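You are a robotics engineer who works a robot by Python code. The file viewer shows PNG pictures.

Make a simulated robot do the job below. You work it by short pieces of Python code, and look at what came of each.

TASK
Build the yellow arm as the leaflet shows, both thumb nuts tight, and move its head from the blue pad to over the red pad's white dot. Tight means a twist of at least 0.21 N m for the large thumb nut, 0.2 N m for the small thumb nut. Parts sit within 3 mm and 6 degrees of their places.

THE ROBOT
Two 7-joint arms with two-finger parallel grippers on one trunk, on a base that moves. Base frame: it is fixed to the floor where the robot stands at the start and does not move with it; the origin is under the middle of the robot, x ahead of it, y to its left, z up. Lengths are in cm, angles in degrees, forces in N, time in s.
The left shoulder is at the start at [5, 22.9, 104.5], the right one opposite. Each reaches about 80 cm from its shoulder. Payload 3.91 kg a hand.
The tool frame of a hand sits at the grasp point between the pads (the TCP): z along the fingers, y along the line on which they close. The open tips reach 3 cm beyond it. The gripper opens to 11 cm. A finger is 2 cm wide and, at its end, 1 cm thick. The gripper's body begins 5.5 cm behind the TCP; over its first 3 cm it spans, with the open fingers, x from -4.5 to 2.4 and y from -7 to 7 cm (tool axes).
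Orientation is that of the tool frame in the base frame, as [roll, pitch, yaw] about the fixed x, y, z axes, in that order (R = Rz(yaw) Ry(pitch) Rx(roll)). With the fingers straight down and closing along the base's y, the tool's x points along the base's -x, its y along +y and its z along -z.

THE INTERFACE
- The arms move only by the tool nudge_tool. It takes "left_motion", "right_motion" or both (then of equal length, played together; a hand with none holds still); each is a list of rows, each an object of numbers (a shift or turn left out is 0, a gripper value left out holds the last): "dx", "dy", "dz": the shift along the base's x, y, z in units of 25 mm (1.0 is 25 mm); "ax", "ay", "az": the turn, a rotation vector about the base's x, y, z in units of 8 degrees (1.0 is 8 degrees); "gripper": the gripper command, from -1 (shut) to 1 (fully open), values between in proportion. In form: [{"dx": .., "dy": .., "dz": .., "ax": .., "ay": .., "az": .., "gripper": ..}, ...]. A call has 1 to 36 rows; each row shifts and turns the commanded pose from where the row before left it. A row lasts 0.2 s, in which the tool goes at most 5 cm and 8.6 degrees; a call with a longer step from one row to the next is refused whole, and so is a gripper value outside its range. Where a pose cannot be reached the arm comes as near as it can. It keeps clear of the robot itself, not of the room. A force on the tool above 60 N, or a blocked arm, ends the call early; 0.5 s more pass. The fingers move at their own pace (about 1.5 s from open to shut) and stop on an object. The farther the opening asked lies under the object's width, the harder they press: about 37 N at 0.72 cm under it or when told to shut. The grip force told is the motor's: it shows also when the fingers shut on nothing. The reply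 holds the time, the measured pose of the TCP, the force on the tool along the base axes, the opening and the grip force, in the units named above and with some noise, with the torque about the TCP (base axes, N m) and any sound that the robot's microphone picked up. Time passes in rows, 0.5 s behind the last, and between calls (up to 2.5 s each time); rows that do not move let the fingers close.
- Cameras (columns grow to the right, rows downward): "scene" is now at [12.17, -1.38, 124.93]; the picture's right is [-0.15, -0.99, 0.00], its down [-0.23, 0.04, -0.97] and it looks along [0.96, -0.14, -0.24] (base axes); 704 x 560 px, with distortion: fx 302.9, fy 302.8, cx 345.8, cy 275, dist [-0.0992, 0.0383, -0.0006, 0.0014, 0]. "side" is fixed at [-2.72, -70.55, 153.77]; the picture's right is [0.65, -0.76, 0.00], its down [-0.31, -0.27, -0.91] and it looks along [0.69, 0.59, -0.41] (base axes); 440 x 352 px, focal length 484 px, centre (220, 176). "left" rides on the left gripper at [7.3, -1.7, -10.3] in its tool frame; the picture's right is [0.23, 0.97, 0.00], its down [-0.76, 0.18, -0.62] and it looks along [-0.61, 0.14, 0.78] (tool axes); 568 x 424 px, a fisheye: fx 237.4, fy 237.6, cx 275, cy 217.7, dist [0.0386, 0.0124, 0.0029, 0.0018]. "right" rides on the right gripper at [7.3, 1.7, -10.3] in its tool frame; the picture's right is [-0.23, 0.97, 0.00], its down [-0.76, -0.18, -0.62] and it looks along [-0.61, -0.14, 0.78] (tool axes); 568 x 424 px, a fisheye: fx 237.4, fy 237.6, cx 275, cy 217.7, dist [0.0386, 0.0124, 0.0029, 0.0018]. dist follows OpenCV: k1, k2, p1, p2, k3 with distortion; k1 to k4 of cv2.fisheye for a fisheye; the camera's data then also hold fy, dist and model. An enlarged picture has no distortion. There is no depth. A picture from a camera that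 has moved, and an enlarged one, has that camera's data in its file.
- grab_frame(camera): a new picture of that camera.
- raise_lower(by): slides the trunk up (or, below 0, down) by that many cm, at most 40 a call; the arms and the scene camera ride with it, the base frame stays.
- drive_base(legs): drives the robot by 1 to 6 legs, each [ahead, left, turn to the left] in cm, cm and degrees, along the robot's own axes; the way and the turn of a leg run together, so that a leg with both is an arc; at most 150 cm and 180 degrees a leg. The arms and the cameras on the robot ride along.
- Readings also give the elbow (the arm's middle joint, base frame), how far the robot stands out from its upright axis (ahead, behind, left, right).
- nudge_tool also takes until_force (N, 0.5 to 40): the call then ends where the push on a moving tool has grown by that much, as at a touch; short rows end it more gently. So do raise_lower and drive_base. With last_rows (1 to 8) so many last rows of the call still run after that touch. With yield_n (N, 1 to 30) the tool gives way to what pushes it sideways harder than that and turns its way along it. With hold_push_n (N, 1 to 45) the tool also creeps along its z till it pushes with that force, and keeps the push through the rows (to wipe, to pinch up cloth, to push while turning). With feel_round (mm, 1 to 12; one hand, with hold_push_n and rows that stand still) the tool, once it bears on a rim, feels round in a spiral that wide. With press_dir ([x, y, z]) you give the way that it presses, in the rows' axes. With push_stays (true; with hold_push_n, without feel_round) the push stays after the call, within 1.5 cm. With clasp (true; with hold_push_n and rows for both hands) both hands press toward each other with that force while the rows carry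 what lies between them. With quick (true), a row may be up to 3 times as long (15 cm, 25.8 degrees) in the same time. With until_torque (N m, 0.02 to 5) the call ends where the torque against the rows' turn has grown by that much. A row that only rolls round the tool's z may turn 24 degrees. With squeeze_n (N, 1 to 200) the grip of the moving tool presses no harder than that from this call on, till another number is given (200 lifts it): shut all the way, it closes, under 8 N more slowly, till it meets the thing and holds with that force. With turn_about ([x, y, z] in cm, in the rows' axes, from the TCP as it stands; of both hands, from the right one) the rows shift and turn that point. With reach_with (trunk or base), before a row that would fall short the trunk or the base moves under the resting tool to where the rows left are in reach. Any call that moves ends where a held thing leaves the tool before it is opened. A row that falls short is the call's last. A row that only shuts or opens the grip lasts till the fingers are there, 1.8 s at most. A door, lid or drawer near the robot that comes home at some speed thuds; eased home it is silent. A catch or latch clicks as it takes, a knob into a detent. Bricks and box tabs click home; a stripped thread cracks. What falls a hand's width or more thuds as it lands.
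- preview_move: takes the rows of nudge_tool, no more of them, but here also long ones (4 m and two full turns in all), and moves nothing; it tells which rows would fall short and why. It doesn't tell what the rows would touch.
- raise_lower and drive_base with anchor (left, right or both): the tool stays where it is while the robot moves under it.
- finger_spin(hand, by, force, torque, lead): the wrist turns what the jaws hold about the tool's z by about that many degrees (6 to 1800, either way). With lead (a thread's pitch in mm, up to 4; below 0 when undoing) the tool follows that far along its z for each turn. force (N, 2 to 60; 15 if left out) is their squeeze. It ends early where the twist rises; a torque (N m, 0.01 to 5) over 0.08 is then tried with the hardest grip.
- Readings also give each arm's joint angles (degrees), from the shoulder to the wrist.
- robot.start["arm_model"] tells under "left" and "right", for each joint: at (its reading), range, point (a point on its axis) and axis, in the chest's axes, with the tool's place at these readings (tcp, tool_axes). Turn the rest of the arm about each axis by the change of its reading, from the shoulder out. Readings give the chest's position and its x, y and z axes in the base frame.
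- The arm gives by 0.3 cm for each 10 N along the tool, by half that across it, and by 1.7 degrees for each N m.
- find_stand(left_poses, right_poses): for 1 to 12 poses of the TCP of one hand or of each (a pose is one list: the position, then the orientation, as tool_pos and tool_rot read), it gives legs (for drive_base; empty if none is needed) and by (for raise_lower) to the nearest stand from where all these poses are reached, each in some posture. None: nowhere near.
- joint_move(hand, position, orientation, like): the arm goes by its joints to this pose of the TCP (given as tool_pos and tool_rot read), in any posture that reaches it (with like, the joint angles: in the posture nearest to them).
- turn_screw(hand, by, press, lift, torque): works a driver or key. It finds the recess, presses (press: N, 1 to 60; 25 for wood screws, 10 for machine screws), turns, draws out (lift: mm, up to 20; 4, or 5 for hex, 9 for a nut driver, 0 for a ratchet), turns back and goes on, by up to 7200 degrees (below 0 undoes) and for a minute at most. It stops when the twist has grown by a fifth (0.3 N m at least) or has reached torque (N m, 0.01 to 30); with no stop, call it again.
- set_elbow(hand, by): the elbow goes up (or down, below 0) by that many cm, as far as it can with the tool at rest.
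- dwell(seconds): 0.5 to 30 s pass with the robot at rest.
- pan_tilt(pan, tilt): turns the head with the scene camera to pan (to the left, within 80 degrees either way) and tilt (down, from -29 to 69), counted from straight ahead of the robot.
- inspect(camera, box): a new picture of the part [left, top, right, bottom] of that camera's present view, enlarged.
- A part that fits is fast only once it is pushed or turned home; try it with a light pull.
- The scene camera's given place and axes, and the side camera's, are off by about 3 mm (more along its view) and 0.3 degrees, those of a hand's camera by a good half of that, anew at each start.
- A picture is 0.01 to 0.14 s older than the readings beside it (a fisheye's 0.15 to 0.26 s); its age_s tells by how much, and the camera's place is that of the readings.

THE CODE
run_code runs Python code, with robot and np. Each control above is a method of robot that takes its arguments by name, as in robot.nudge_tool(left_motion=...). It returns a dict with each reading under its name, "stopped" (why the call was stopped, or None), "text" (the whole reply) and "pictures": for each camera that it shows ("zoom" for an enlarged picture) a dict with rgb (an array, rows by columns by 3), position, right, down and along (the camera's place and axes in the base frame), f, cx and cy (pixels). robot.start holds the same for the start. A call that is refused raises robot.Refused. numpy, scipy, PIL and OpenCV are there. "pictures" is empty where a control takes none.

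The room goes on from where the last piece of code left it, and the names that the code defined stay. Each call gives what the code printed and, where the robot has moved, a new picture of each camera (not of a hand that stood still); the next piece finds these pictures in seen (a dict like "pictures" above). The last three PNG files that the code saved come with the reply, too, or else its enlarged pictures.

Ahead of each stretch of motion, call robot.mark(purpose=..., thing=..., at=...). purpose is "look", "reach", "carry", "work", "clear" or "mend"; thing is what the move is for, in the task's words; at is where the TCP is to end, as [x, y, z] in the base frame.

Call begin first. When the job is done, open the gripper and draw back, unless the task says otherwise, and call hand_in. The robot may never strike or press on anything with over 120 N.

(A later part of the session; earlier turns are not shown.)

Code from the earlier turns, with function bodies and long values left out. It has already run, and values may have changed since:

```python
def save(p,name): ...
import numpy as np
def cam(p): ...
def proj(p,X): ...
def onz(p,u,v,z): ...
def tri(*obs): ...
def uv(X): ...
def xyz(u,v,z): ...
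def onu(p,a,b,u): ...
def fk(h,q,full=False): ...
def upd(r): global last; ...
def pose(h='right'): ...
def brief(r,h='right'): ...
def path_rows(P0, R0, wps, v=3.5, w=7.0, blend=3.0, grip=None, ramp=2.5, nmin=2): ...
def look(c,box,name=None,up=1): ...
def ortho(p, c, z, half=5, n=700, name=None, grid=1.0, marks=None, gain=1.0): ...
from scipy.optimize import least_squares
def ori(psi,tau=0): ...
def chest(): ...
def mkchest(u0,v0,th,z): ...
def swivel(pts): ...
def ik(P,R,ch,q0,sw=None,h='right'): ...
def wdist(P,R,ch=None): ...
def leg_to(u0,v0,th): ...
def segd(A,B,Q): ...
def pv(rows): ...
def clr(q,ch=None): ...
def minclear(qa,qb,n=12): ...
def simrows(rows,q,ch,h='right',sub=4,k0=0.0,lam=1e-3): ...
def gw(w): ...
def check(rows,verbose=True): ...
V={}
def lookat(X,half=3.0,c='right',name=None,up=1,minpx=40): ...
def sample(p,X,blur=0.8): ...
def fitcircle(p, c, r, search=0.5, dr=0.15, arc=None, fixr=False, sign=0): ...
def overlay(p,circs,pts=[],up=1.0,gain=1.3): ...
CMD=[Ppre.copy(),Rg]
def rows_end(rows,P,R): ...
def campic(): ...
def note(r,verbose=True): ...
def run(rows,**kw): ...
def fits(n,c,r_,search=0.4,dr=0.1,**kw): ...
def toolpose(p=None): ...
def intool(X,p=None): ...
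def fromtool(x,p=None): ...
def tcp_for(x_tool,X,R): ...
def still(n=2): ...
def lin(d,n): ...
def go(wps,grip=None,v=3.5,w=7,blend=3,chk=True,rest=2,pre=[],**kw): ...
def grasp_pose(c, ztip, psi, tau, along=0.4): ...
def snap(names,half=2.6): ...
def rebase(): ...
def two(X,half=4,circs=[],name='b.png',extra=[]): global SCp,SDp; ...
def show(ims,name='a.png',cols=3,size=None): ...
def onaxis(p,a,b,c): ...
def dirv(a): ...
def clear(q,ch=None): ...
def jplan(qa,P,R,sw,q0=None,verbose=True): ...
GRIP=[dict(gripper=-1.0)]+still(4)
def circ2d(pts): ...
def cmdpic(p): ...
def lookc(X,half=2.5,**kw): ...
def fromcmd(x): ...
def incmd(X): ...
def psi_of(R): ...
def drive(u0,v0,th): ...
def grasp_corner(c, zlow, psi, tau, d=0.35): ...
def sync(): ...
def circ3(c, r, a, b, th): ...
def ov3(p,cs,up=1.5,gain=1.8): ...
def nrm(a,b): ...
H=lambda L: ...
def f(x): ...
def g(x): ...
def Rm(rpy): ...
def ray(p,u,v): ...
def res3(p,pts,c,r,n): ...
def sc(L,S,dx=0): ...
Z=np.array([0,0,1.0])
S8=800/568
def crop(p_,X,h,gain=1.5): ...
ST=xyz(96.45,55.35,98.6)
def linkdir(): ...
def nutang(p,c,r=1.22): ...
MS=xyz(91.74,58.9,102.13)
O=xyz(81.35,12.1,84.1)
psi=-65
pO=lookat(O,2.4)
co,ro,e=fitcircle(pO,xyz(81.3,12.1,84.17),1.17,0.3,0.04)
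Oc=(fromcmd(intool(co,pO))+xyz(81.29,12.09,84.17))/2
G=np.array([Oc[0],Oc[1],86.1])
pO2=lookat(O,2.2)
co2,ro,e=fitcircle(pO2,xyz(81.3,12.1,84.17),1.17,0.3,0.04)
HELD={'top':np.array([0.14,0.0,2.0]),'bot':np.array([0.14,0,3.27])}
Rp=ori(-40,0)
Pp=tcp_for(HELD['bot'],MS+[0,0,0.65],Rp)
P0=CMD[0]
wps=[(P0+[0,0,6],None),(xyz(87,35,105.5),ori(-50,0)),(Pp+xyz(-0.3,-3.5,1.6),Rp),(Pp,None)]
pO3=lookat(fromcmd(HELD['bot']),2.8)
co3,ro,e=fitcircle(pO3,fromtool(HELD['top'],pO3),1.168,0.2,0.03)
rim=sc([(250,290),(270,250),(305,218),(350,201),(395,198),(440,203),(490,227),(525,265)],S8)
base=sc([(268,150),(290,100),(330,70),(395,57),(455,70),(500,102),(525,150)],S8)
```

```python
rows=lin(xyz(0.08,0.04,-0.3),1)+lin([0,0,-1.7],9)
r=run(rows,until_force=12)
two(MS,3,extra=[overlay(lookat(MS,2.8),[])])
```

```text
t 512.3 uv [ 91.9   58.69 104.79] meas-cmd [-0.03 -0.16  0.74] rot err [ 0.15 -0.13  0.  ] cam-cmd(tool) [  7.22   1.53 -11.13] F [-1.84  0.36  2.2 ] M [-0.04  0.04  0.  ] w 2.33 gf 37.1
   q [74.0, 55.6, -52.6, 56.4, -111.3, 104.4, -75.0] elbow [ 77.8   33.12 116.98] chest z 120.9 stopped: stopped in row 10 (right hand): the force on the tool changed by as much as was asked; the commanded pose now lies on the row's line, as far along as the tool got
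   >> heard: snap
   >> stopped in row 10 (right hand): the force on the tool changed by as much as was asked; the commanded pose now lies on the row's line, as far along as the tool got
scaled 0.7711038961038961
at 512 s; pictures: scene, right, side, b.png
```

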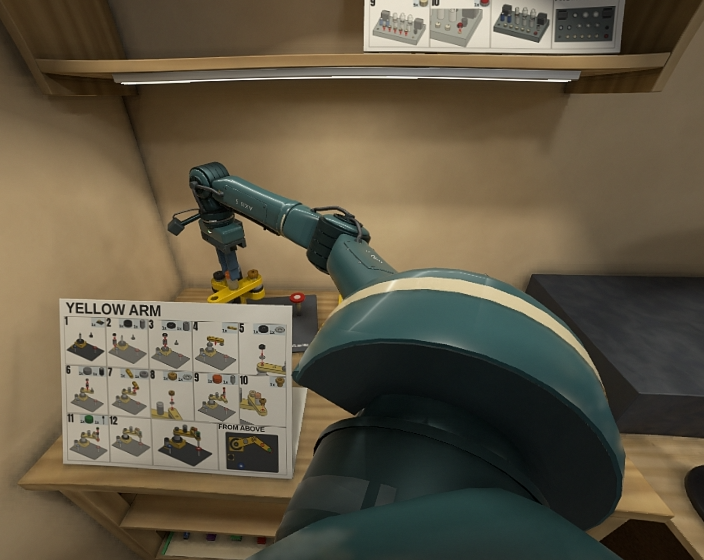

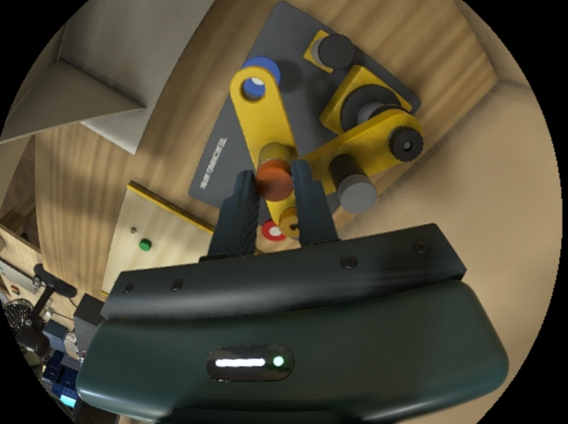

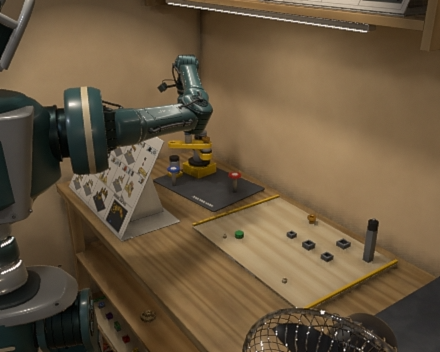

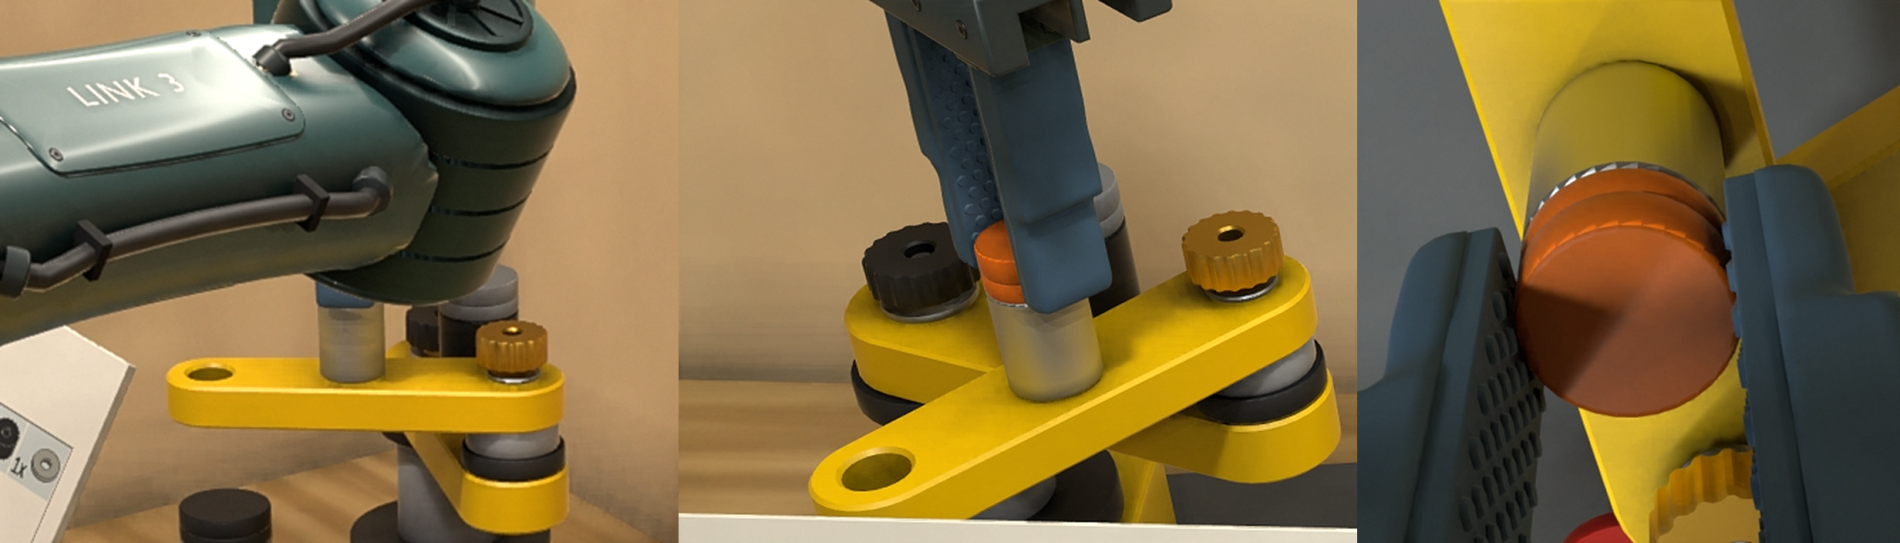

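```python
ims=[]
for b in [(238,372,292,426),(60,410,112,462),(104,412,156,464),(148,412,222,472),(216,416,288,476)]:
    ims.append(np.clip(look('scene',b)['rgb']*1.4,0,255).astype(np.uint8))
show(ims[:3],'a.png',cols=2,size=750);show(ims[3:],'b.png',cols=2,size=750)
pE4=lookat(ST+dirv(143)*11,2.2);he,re_,e=fitcircle(pE4,ST+dirv(143)*11,0.925,0.4,0.02);print('E',uv(he),re_,e)
ims=fits('bush',xyz(107.4,16.3,85.1),0.55,search=0.5,dr=0.1)
show(ims+[overlay(lookat(xyz(107.4,16.3,84.2),2,c='side'),[],up=1.6),overlay(lookat(xyz(106.1,-5.7,89),8,c='side'),[],up=1.6)],'c.png',cols=2,size=600)
```

```text
E [87.64 61.94 98.6 ] 0.93788421741004 0.0027764248739816843
  bush [107.39  16.46  85.1 ] 0.535 0.005
  bush [107.48  16.5   85.1 ] 0.527 0.004
  tri [107.22  16.58  85.42] [0.04, 0.04]
at 512 s; pictures: a.png, b.png, c.png
```

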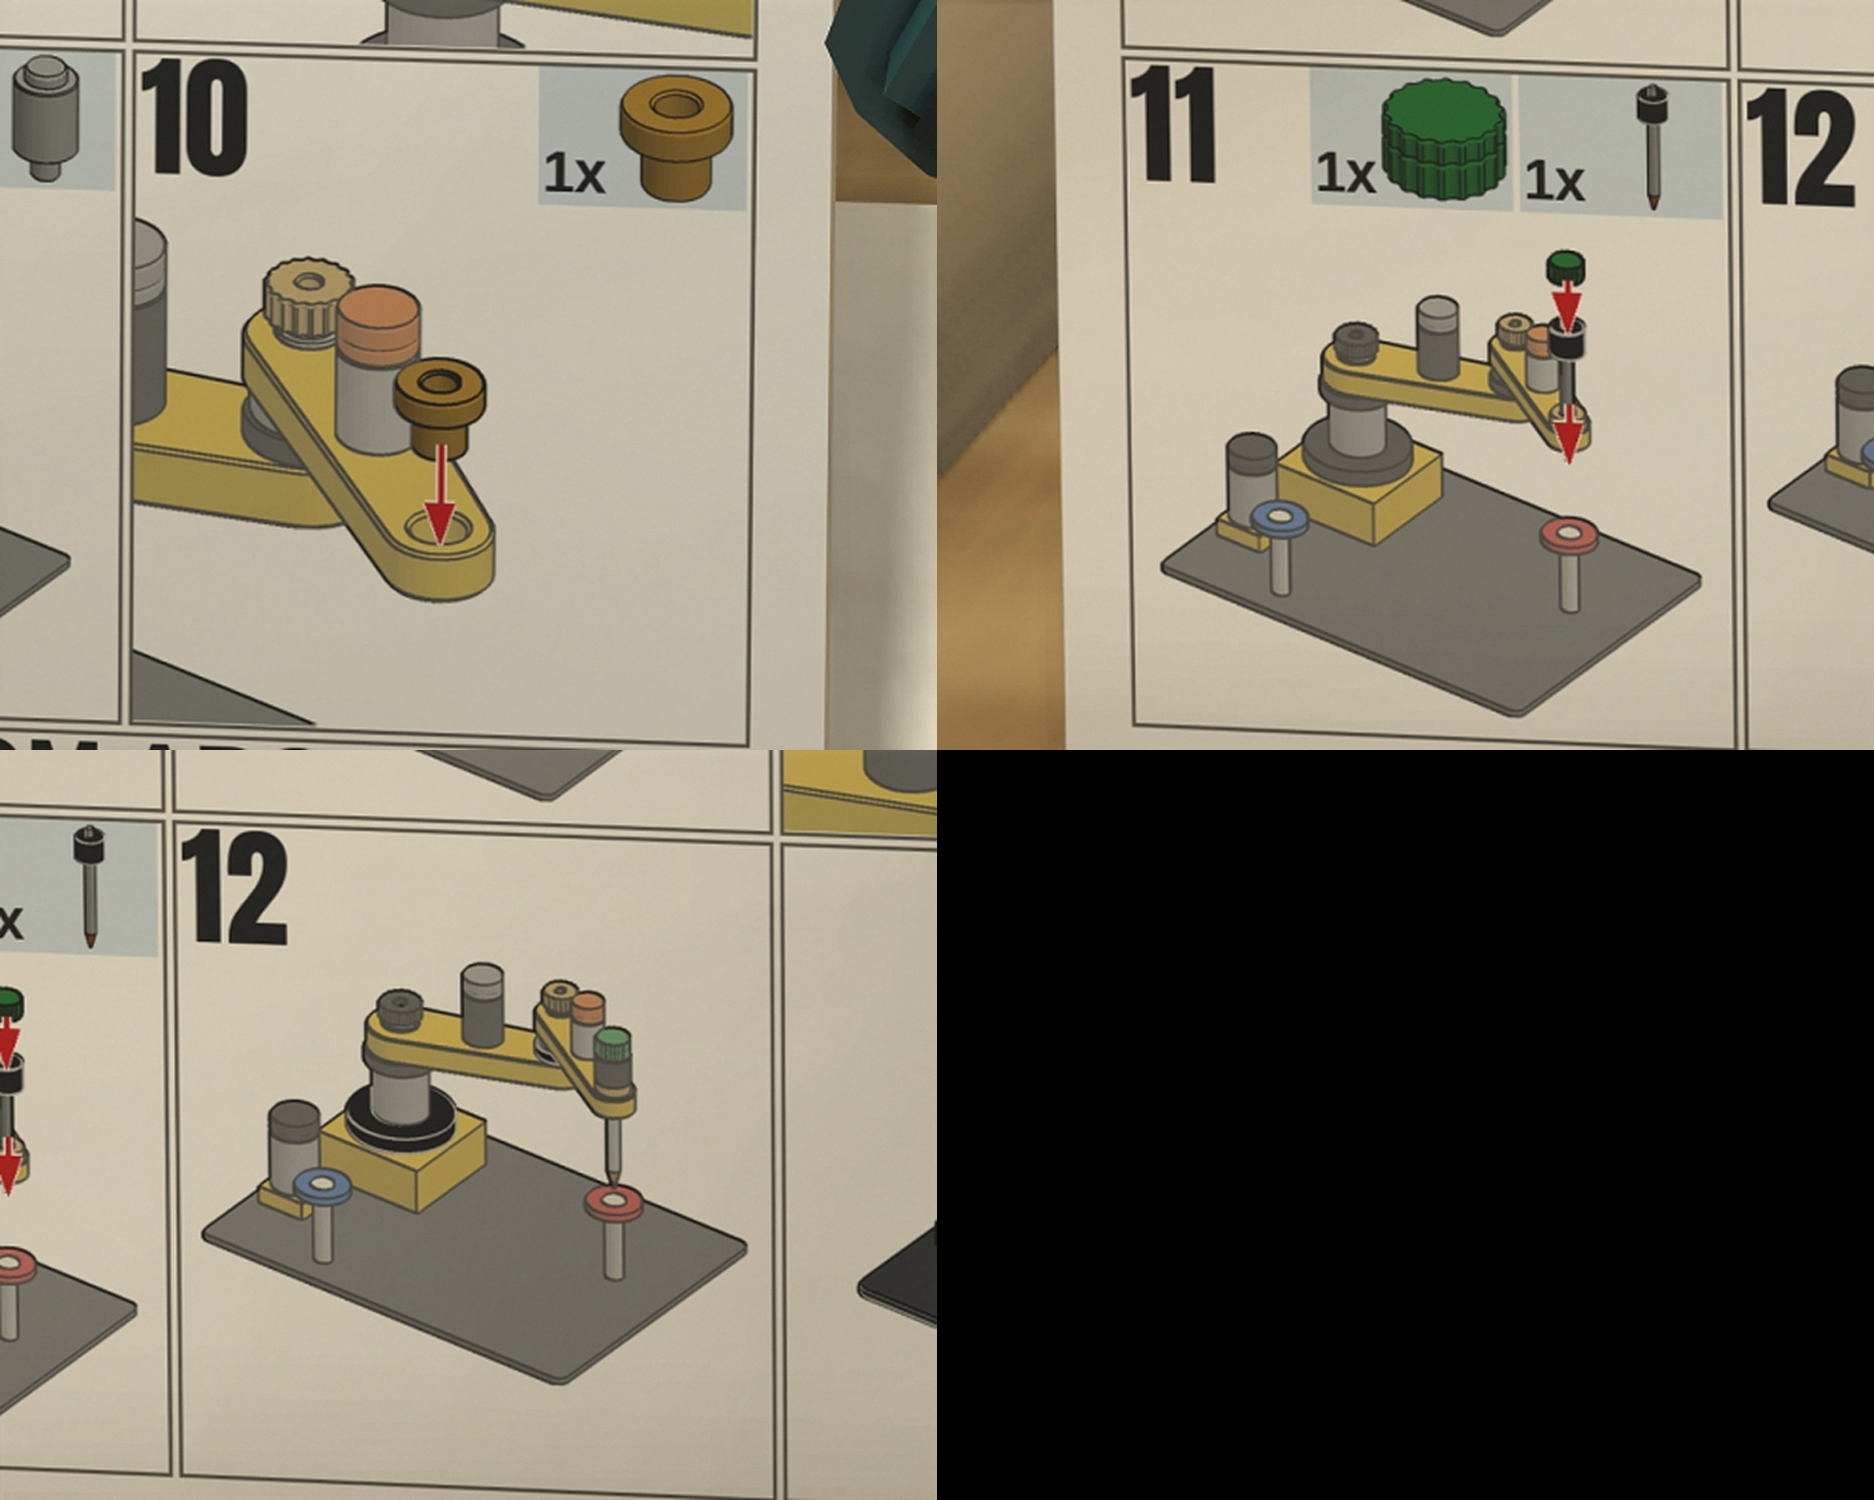

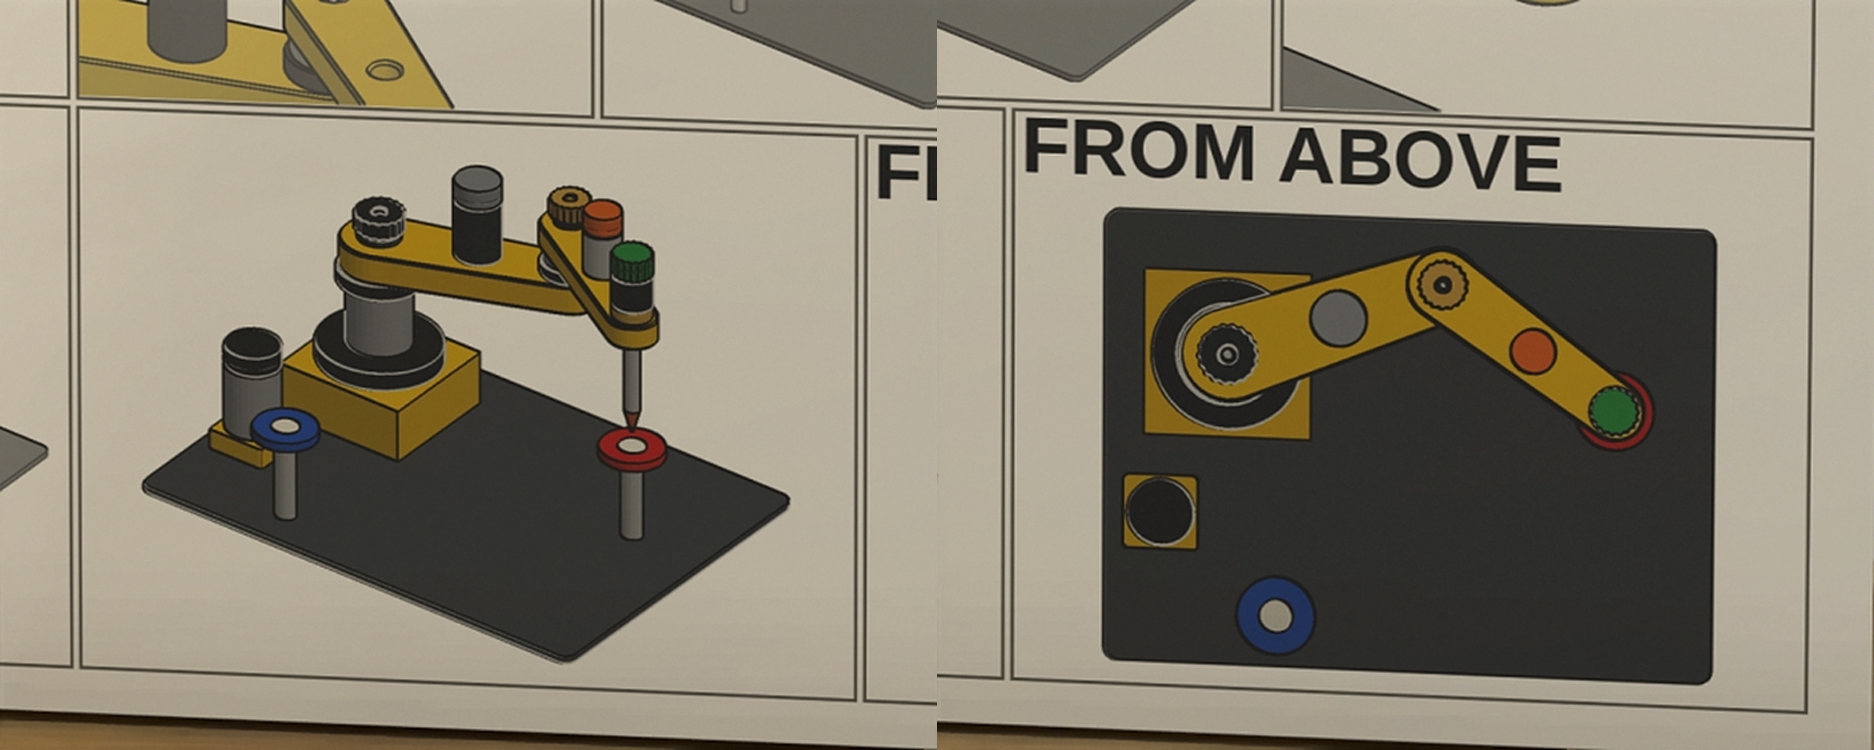

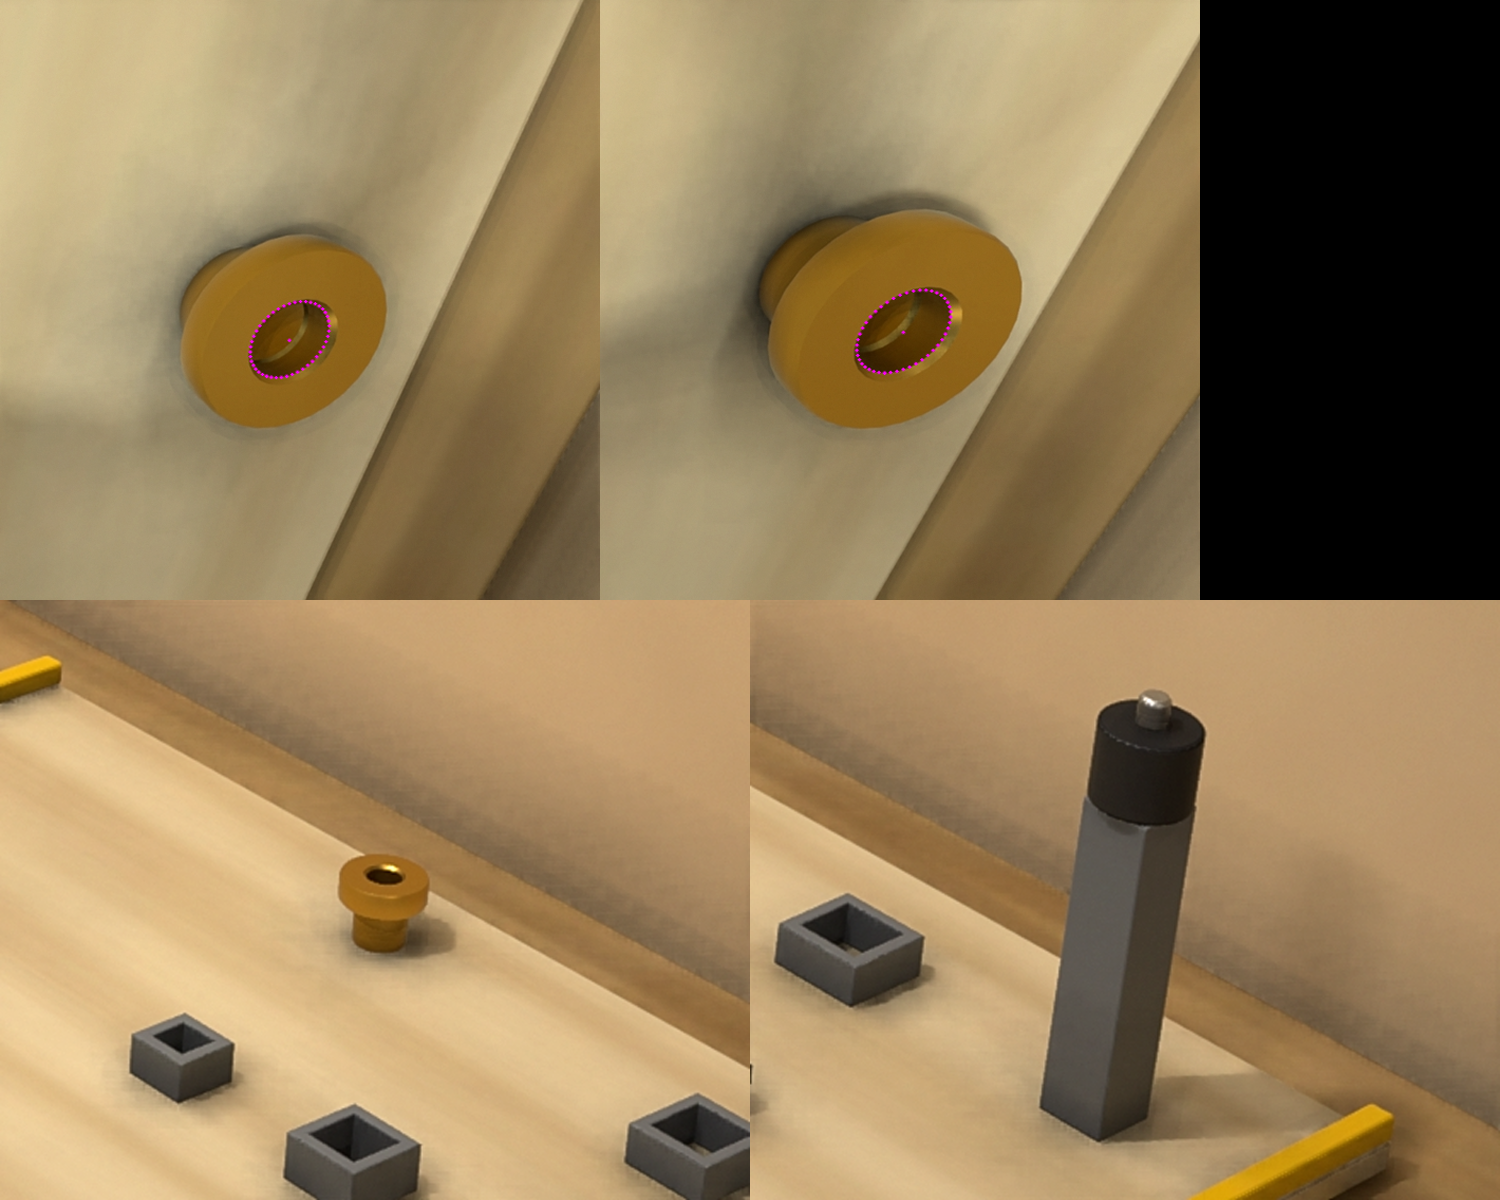

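```python
sync();P0,R0c=CMD
B=xyz(107.35,16.5,85.2);psi=-30;tau=12
Gb,Rb=grasp_corner(B,84.5,psi,tau,d=0.75);print(uv(Gb))
wps=[(P0+[0,0,3.2],None),(xyz(97,42,106),ori(-35,6)),(Gb+xyz(-1.5,2,10),Rb),(Gb+[0,0,3.5],None)]
rows=path_rows(P0,R0c,wps,v=3.8,w=7.5,blend=2.5)+still(2)
m,e=check(rows+lin([0,0,-3.5],2));ok=pv(rows+lin([0,0,-3.5],2))
if ok and min(m.values())>2:
    robot.mark(purpose='clear',thing='orange cap',at=list(P0+[0,0,3.2]))
    r=run([dict(gripper=gw(4.1))])
    robot.mark(purpose='reach',thing='brass bush',at=list(Gb))
    r=run(rows);sync()
    pB1=lookat(B-[0,0,0.7],2.6);V['bush'].append(pB1)
    ims=fits('bush',B,1.26,search=0.5,dr=0.06)
    V['probe']=[lookat(xyz(106.1,-5.7,93.5),3.0)]
    show(ims+[V['probe'][0]['rgb']],'a.png',cols=2)
    two(xyz(92,58.8,100.5),5)
```

```text
[107.01  16.7   87.64]
rows 21 clear {'leaf': 5.2, 'wall': 3.6, 'left': 18.0, 'shelf': 8.0} maxerr 0.0 q end [  48.   93.  -95.   48.  -64.   51. -129.]
preview: every row is in reach
t 513.0 uv [ 91.79  58.77 104.57] meas-cmd [-0.11  0.07 -0.27] rot err [ 0.01 -0.05 -0.03] cam-cmd(tool) [  7.33   1.7  -10.18] F [-0.39 -0.1  -0.4 ] M [ 0.02 -0.    0.06] w 4.08 gf 0.0
   q [73.8, 55.7, -52.6, 56.6, -111.3, 104.3, -74.9] elbow [ 77.84  32.99 116.99] chest z 120.9 stopped: None
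t 516.9 uv [106.95  16.68  90.93] meas-cmd [-0.06 -0.02 -0.21] rot err [-0.45 -0.2  -0.36] cam-cmd(tool) [  7.42   1.67 -10.2 ] F [-0.41 -0.83 -1.  ] M [0.04 0.01 0.  ] w 4.08 gf 0.0
   q [46.8, 97.2, -87.4, 52.2, -70.0, 55.2, -126.5] elbow [ 77.01  12.41 122.57] chest z 120.9 stopped: None
  bush [107.36  16.47  85.2 ] 1.268 0.007
  bush [107.45  16.51  85.2 ] 1.256 0.007
  bush [107.32  16.53  85.2 ] 1.247 0.004
  tri [107.22  16.59  85.45] [0.06, 0.04, 0.05]
at 517 s; pictures: scene, right, side, a.png, b.png
```

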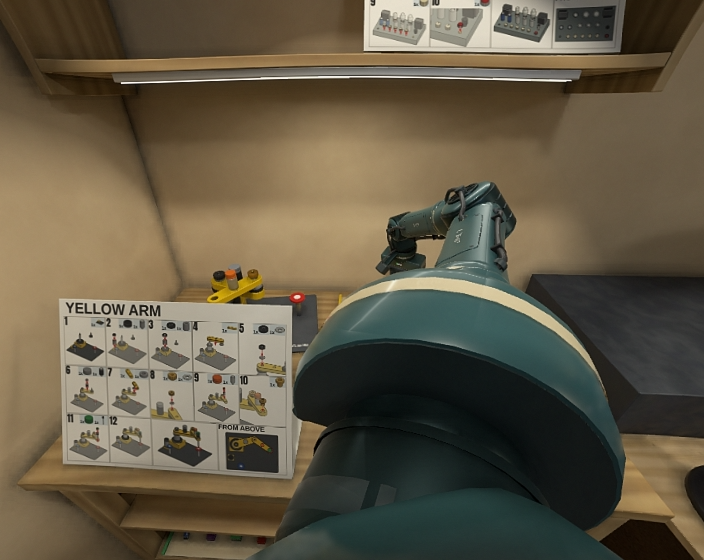

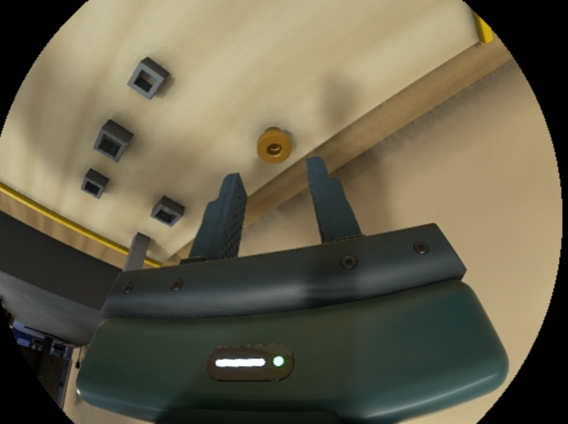

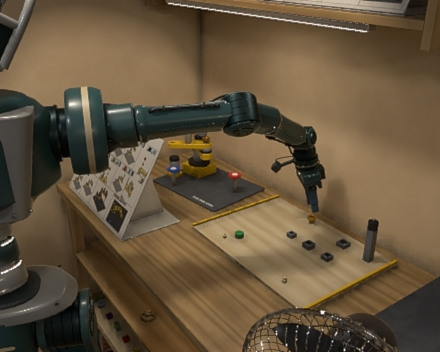

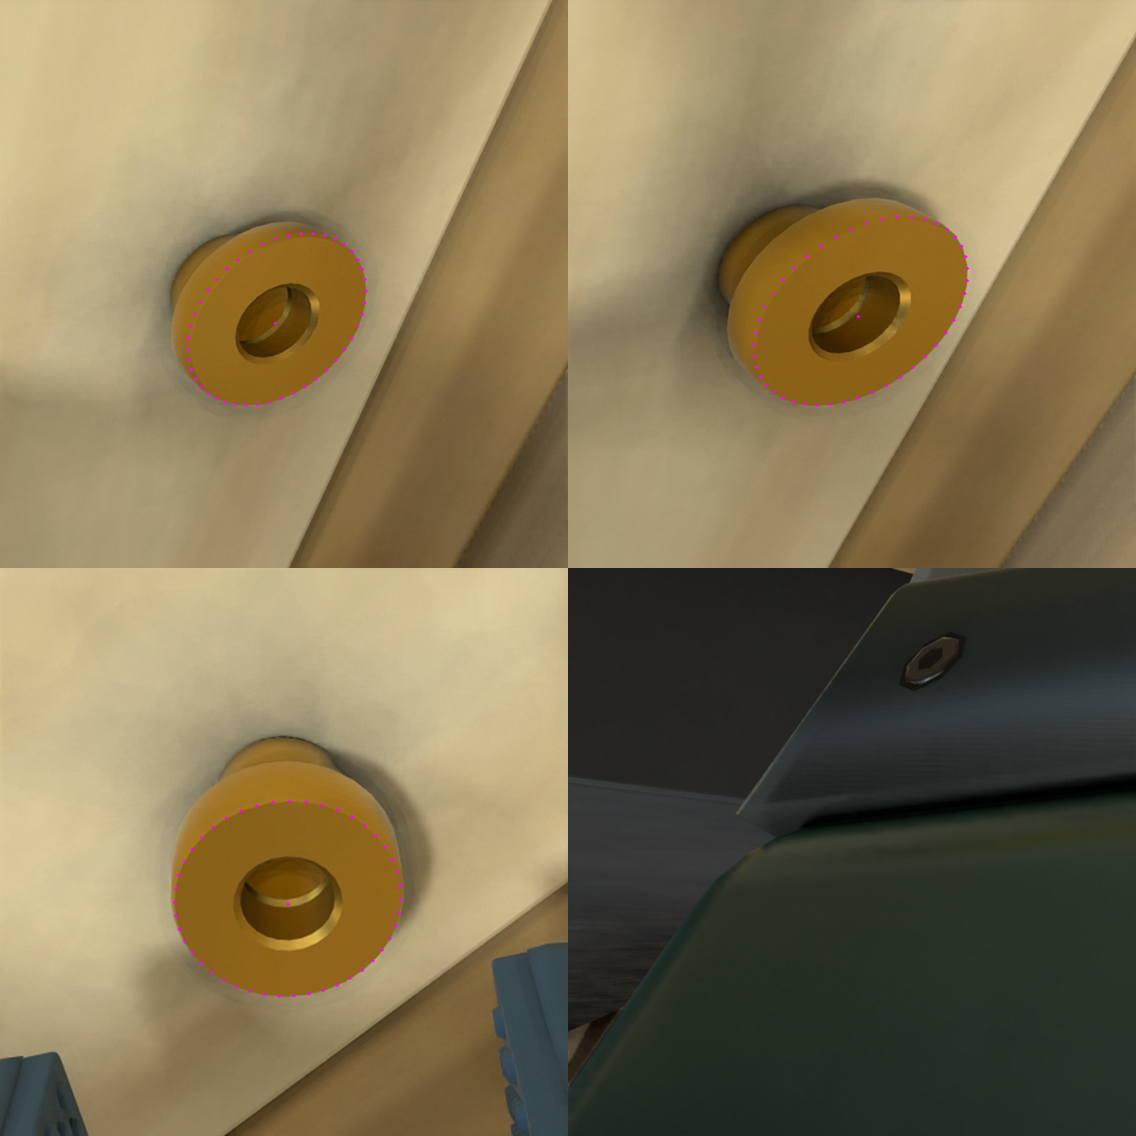

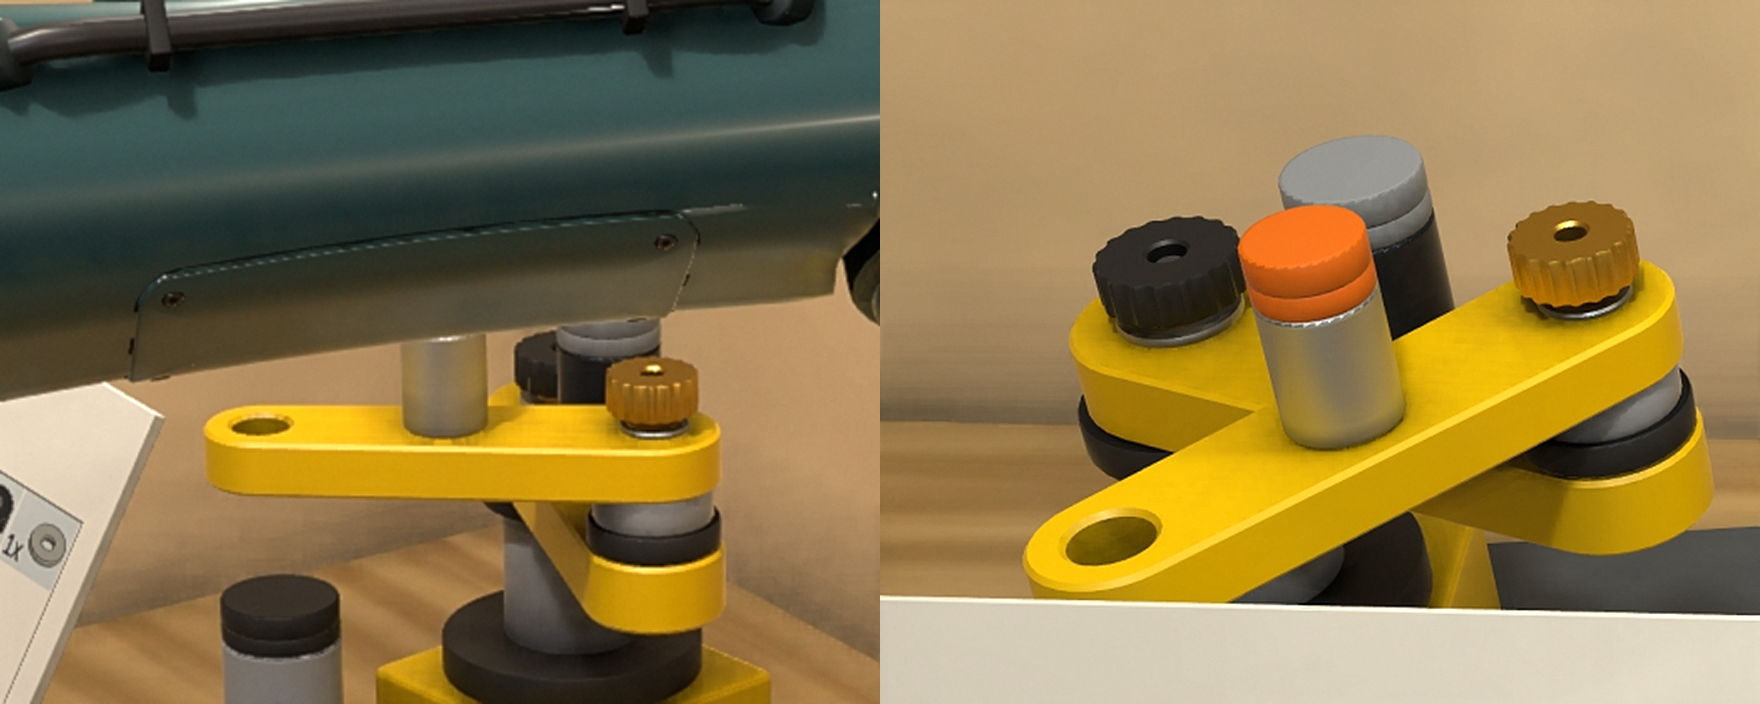

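```python
S1=1.0
topr=[(175,332),(190,283),(230,247),(288,233),(345,246),(388,285),(402,332),(385,385),(340,418),(288,428),(235,418),(190,382)]
flb=[(180,255),(210,217),(250,198),(285,193),(325,199),(365,222),(392,258)]
shb=[(232,192),(255,174),(283,168),(310,174),(332,191)]
for zt in [85.15,85.3,85.45]:
    def f_(x): return np.r_[res3(pB1,topr,xyz(x[0],x[1],zt),x[2],Z),res3(pB1,flb,xyz(x[0],x[1],zt-x[3]),x[2]+0.05,Z),res3(pB1,shb,xyz(x[0],x[1],zt-x[4]),0.76,Z)]
    s_=least_squares(f_,[107.3,16.5,1.25,0.8,2.3],diff_step=1e-4);print(zt,s_.x.round(2),np.abs(s_.fun).max().round(3))
ps=lookat(xyz(107.3,16.5,84.2),2,c='side')
show([ov3(pB1,[(xyz(s_.x[0],s_.x[1],zt),s_.x[2],0,0),(xyz(s_.x[0],s_.x[1],zt-s_.x[3]),s_.x[2]+.05,0,0),(xyz(s_.x[0],s_.x[1],zt-s_.x[4]),.76,0,0)],gain=1.3),crop(ps,xyz(107.3,16.5,85),80,1.2)],'a.png',size=850)
```

```text
85.15 [107.36  16.5    1.26   0.71   2.22] 0.034
85.3 [107.28  16.57   1.24   0.7    2.18] 0.034
85.45 [107.2   16.63   1.23   0.69   2.14] 0.034
at 517 s; pictures: a.png
```

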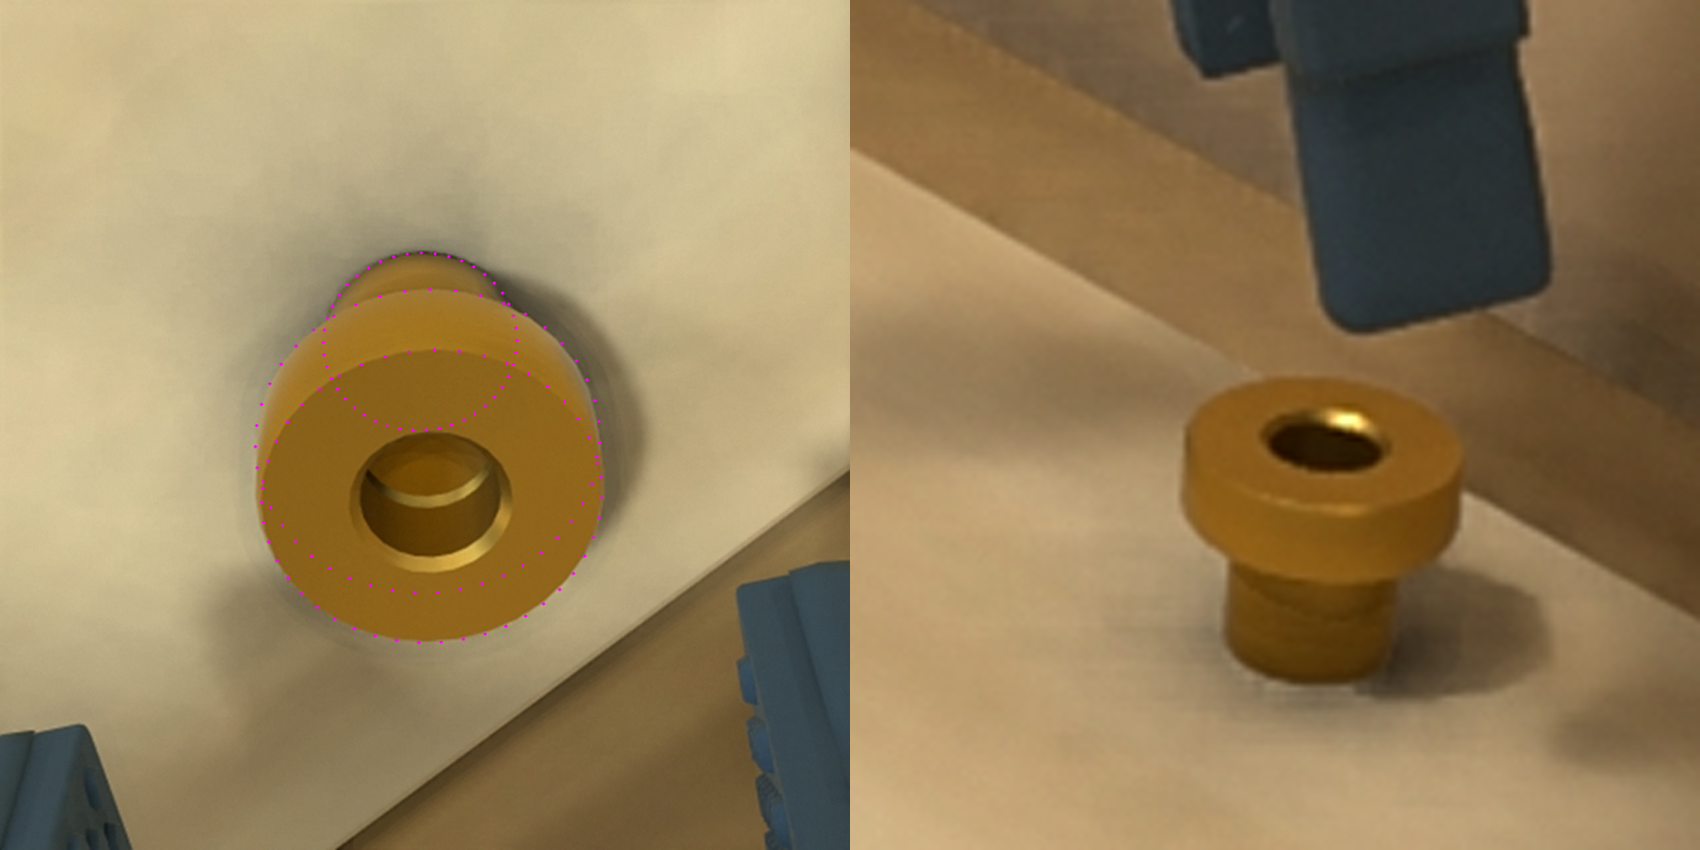

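```python
B=(fromcmd(intool(xyz(107.33,16.52,85.2),pB1))+xyz(107.33,16.52,85.2))/2;print(uv(B))
Gb,Rb=grasp_corner(B,B[2]-0.78,psi,tau,d=0.8)
r=go([(Gb+[0,0,1.5],Rb),(Gb,None)],v=1.2,blend=0.8,rest=1)
r=run(GRIP)
pB2=lookat(B-[0,0,0.7],2.4)
cb2,rb2,e=fitcircle(pB2,B,1.25,0.3,0.04);print(uv(cb2),rb2,e,intool(cb2,pB2))
ps=lookat(xyz(107.3,16.5,84.2),2,c='side')
show([overlay(pB2,[(cb2,rb2),(cb2-[0,0,0.72],1.3),(cb2-[0,0,2.2],0.76)]),crop(ps,xyz(107.3,16.5,85),80,1.2)],'a.png',size=800)
```

```text
[107.34  16.52  85.16]
rows 7 clear {'leaf': 21.6, 'wall': 3.5, 'left': 56.4, 'shelf': 15.1} maxerr 0.0 q end [  45.   93.  -92.   48.  -64.   51. -130.]
preview: every row is in reach
t 518.4 uv [106.96  16.85  87.49] meas-cmd [-0.    0.11 -0.03] rot err [ 0.08 -0.05  0.12] cam-cmd(tool) [  7.3    1.74 -10.28] F [-0.53  0.48  0.3 ] M [ 0.01 -0.02  0.02] w 4.08 gf 0.1
   q [44.5, 92.9, -91.6, 48.0, -63.6, 50.4, -129.6] elbow [ 77.66  13.92 120.57] chest z 120.9 stopped: None
t 520.0 uv [106.96  16.84  87.49] meas-cmd [ 0.    0.1  -0.03] rot err [ 0.08 -0.05  0.12] cam-cmd(tool) [  7.3    1.74 -10.28] F [ 0.39  0.51 -0.2 ] M [ 0.03 -0.   -0.02] w 2.53 gf 36.7
   q [44.5, 92.9, -91.6, 48.0, -63.6, 50.4, -129.6] elbow [ 77.66  13.92 120.57] chest z 120.9 stopped: None
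[107.43  16.62  85.16] 1.2384594839384084 0.0034668784640749886 [0.02 0.02 2.4 ]
at 520 s; pictures: scene, right, side, a.png
```

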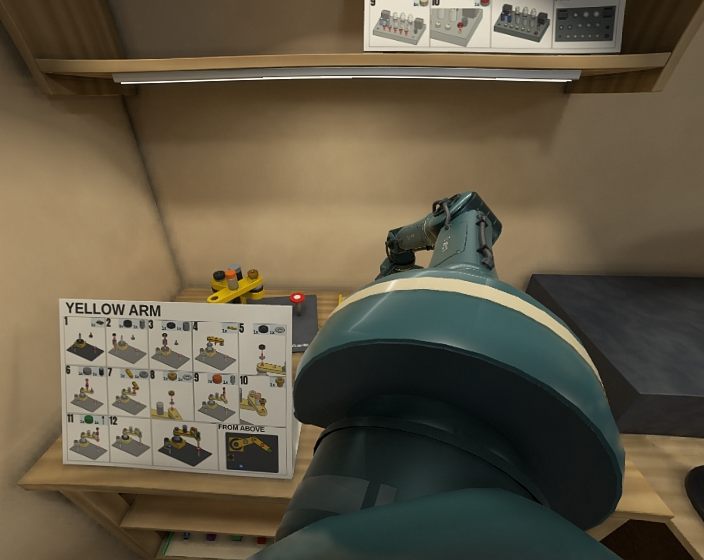

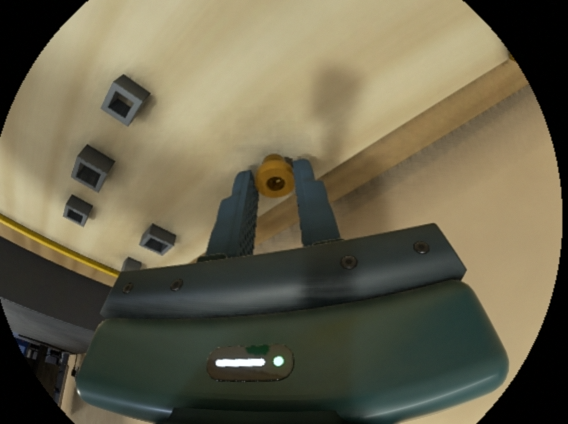

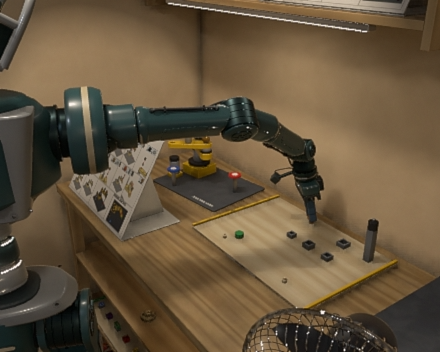

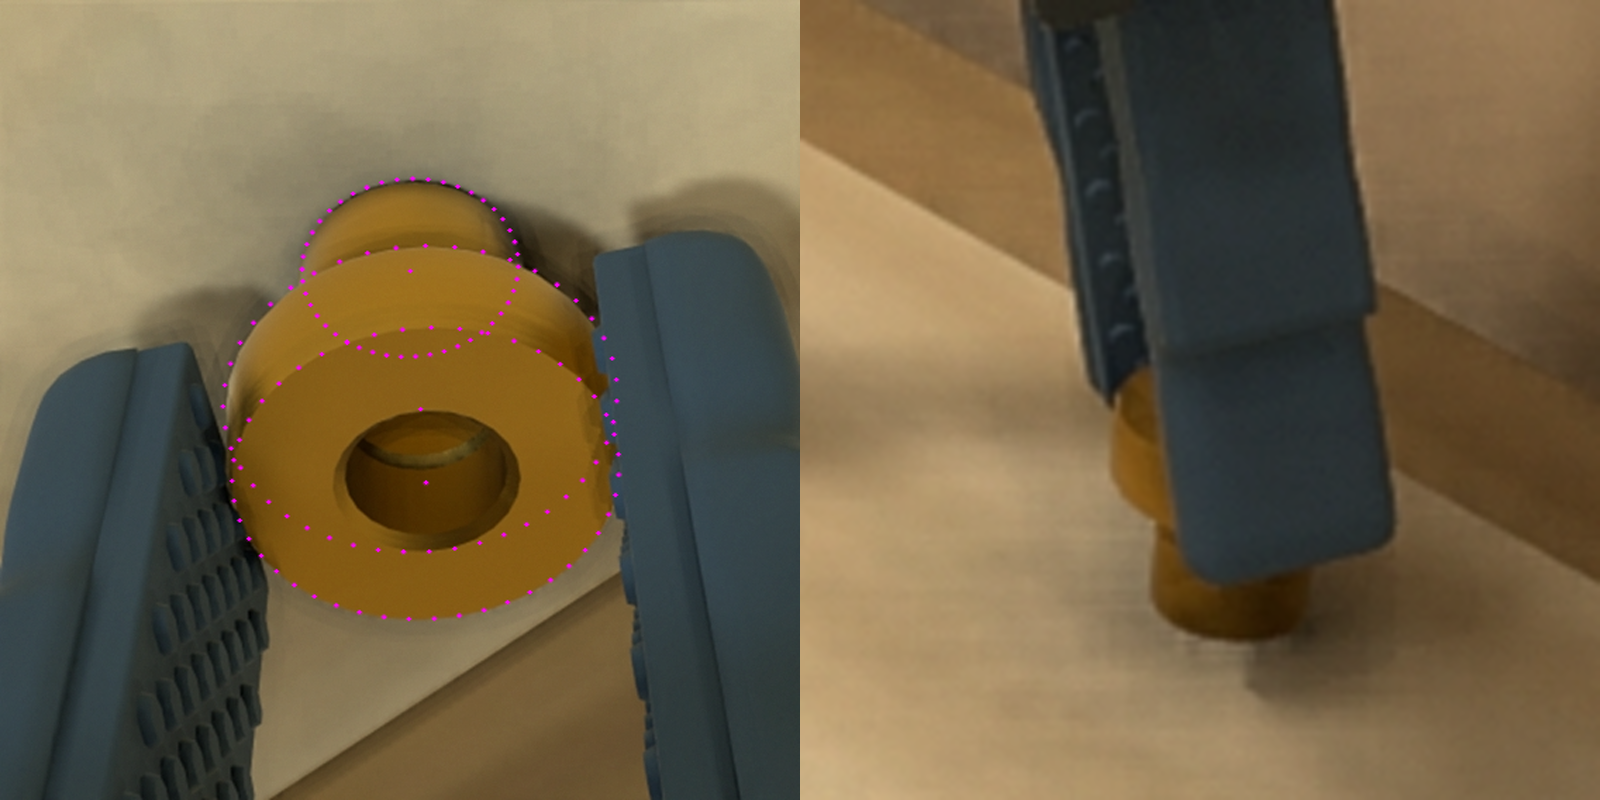

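```python
HELD={'top':intool(cb2,pB2),'bot':intool(cb2-[0,0,2.25],pB2)}
HE=xyz(87.65,61.97,98.6)
Rp=ori(-37,tau);Pp=tcp_for(HELD['bot'],HE+[0,0,0.7],Rp);print(uv(Pp))
P0=CMD[0]
wps=[(P0+xyz(-0.5,0,6),None),(xyz(94,38,106),ori(-33,tau)),(xyz(87.3,57,107.3),Rp),(Pp+[0,0,2.0],None),(Pp,None)]
rows=path_rows(P0,CMD[1],wps,v=3.6,w=7,blend=2.5)+still(2)
m,e=check(rows+lin([0,0,-2.6],2));ok=pv(rows+lin([0,0,-2.6],2))
```

```text
[ 87.26  62.25 103.9 ]
rows 24 clear {'leaf': 0.5, 'wall': 3.6, 'left': 13.5, 'shelf': 9.8} maxerr 0.2 q end [  68.   48.  -51.   64. -125.  108.  -68.]
preview: every row is in reach
at 520 s; pictures: scene, side
```

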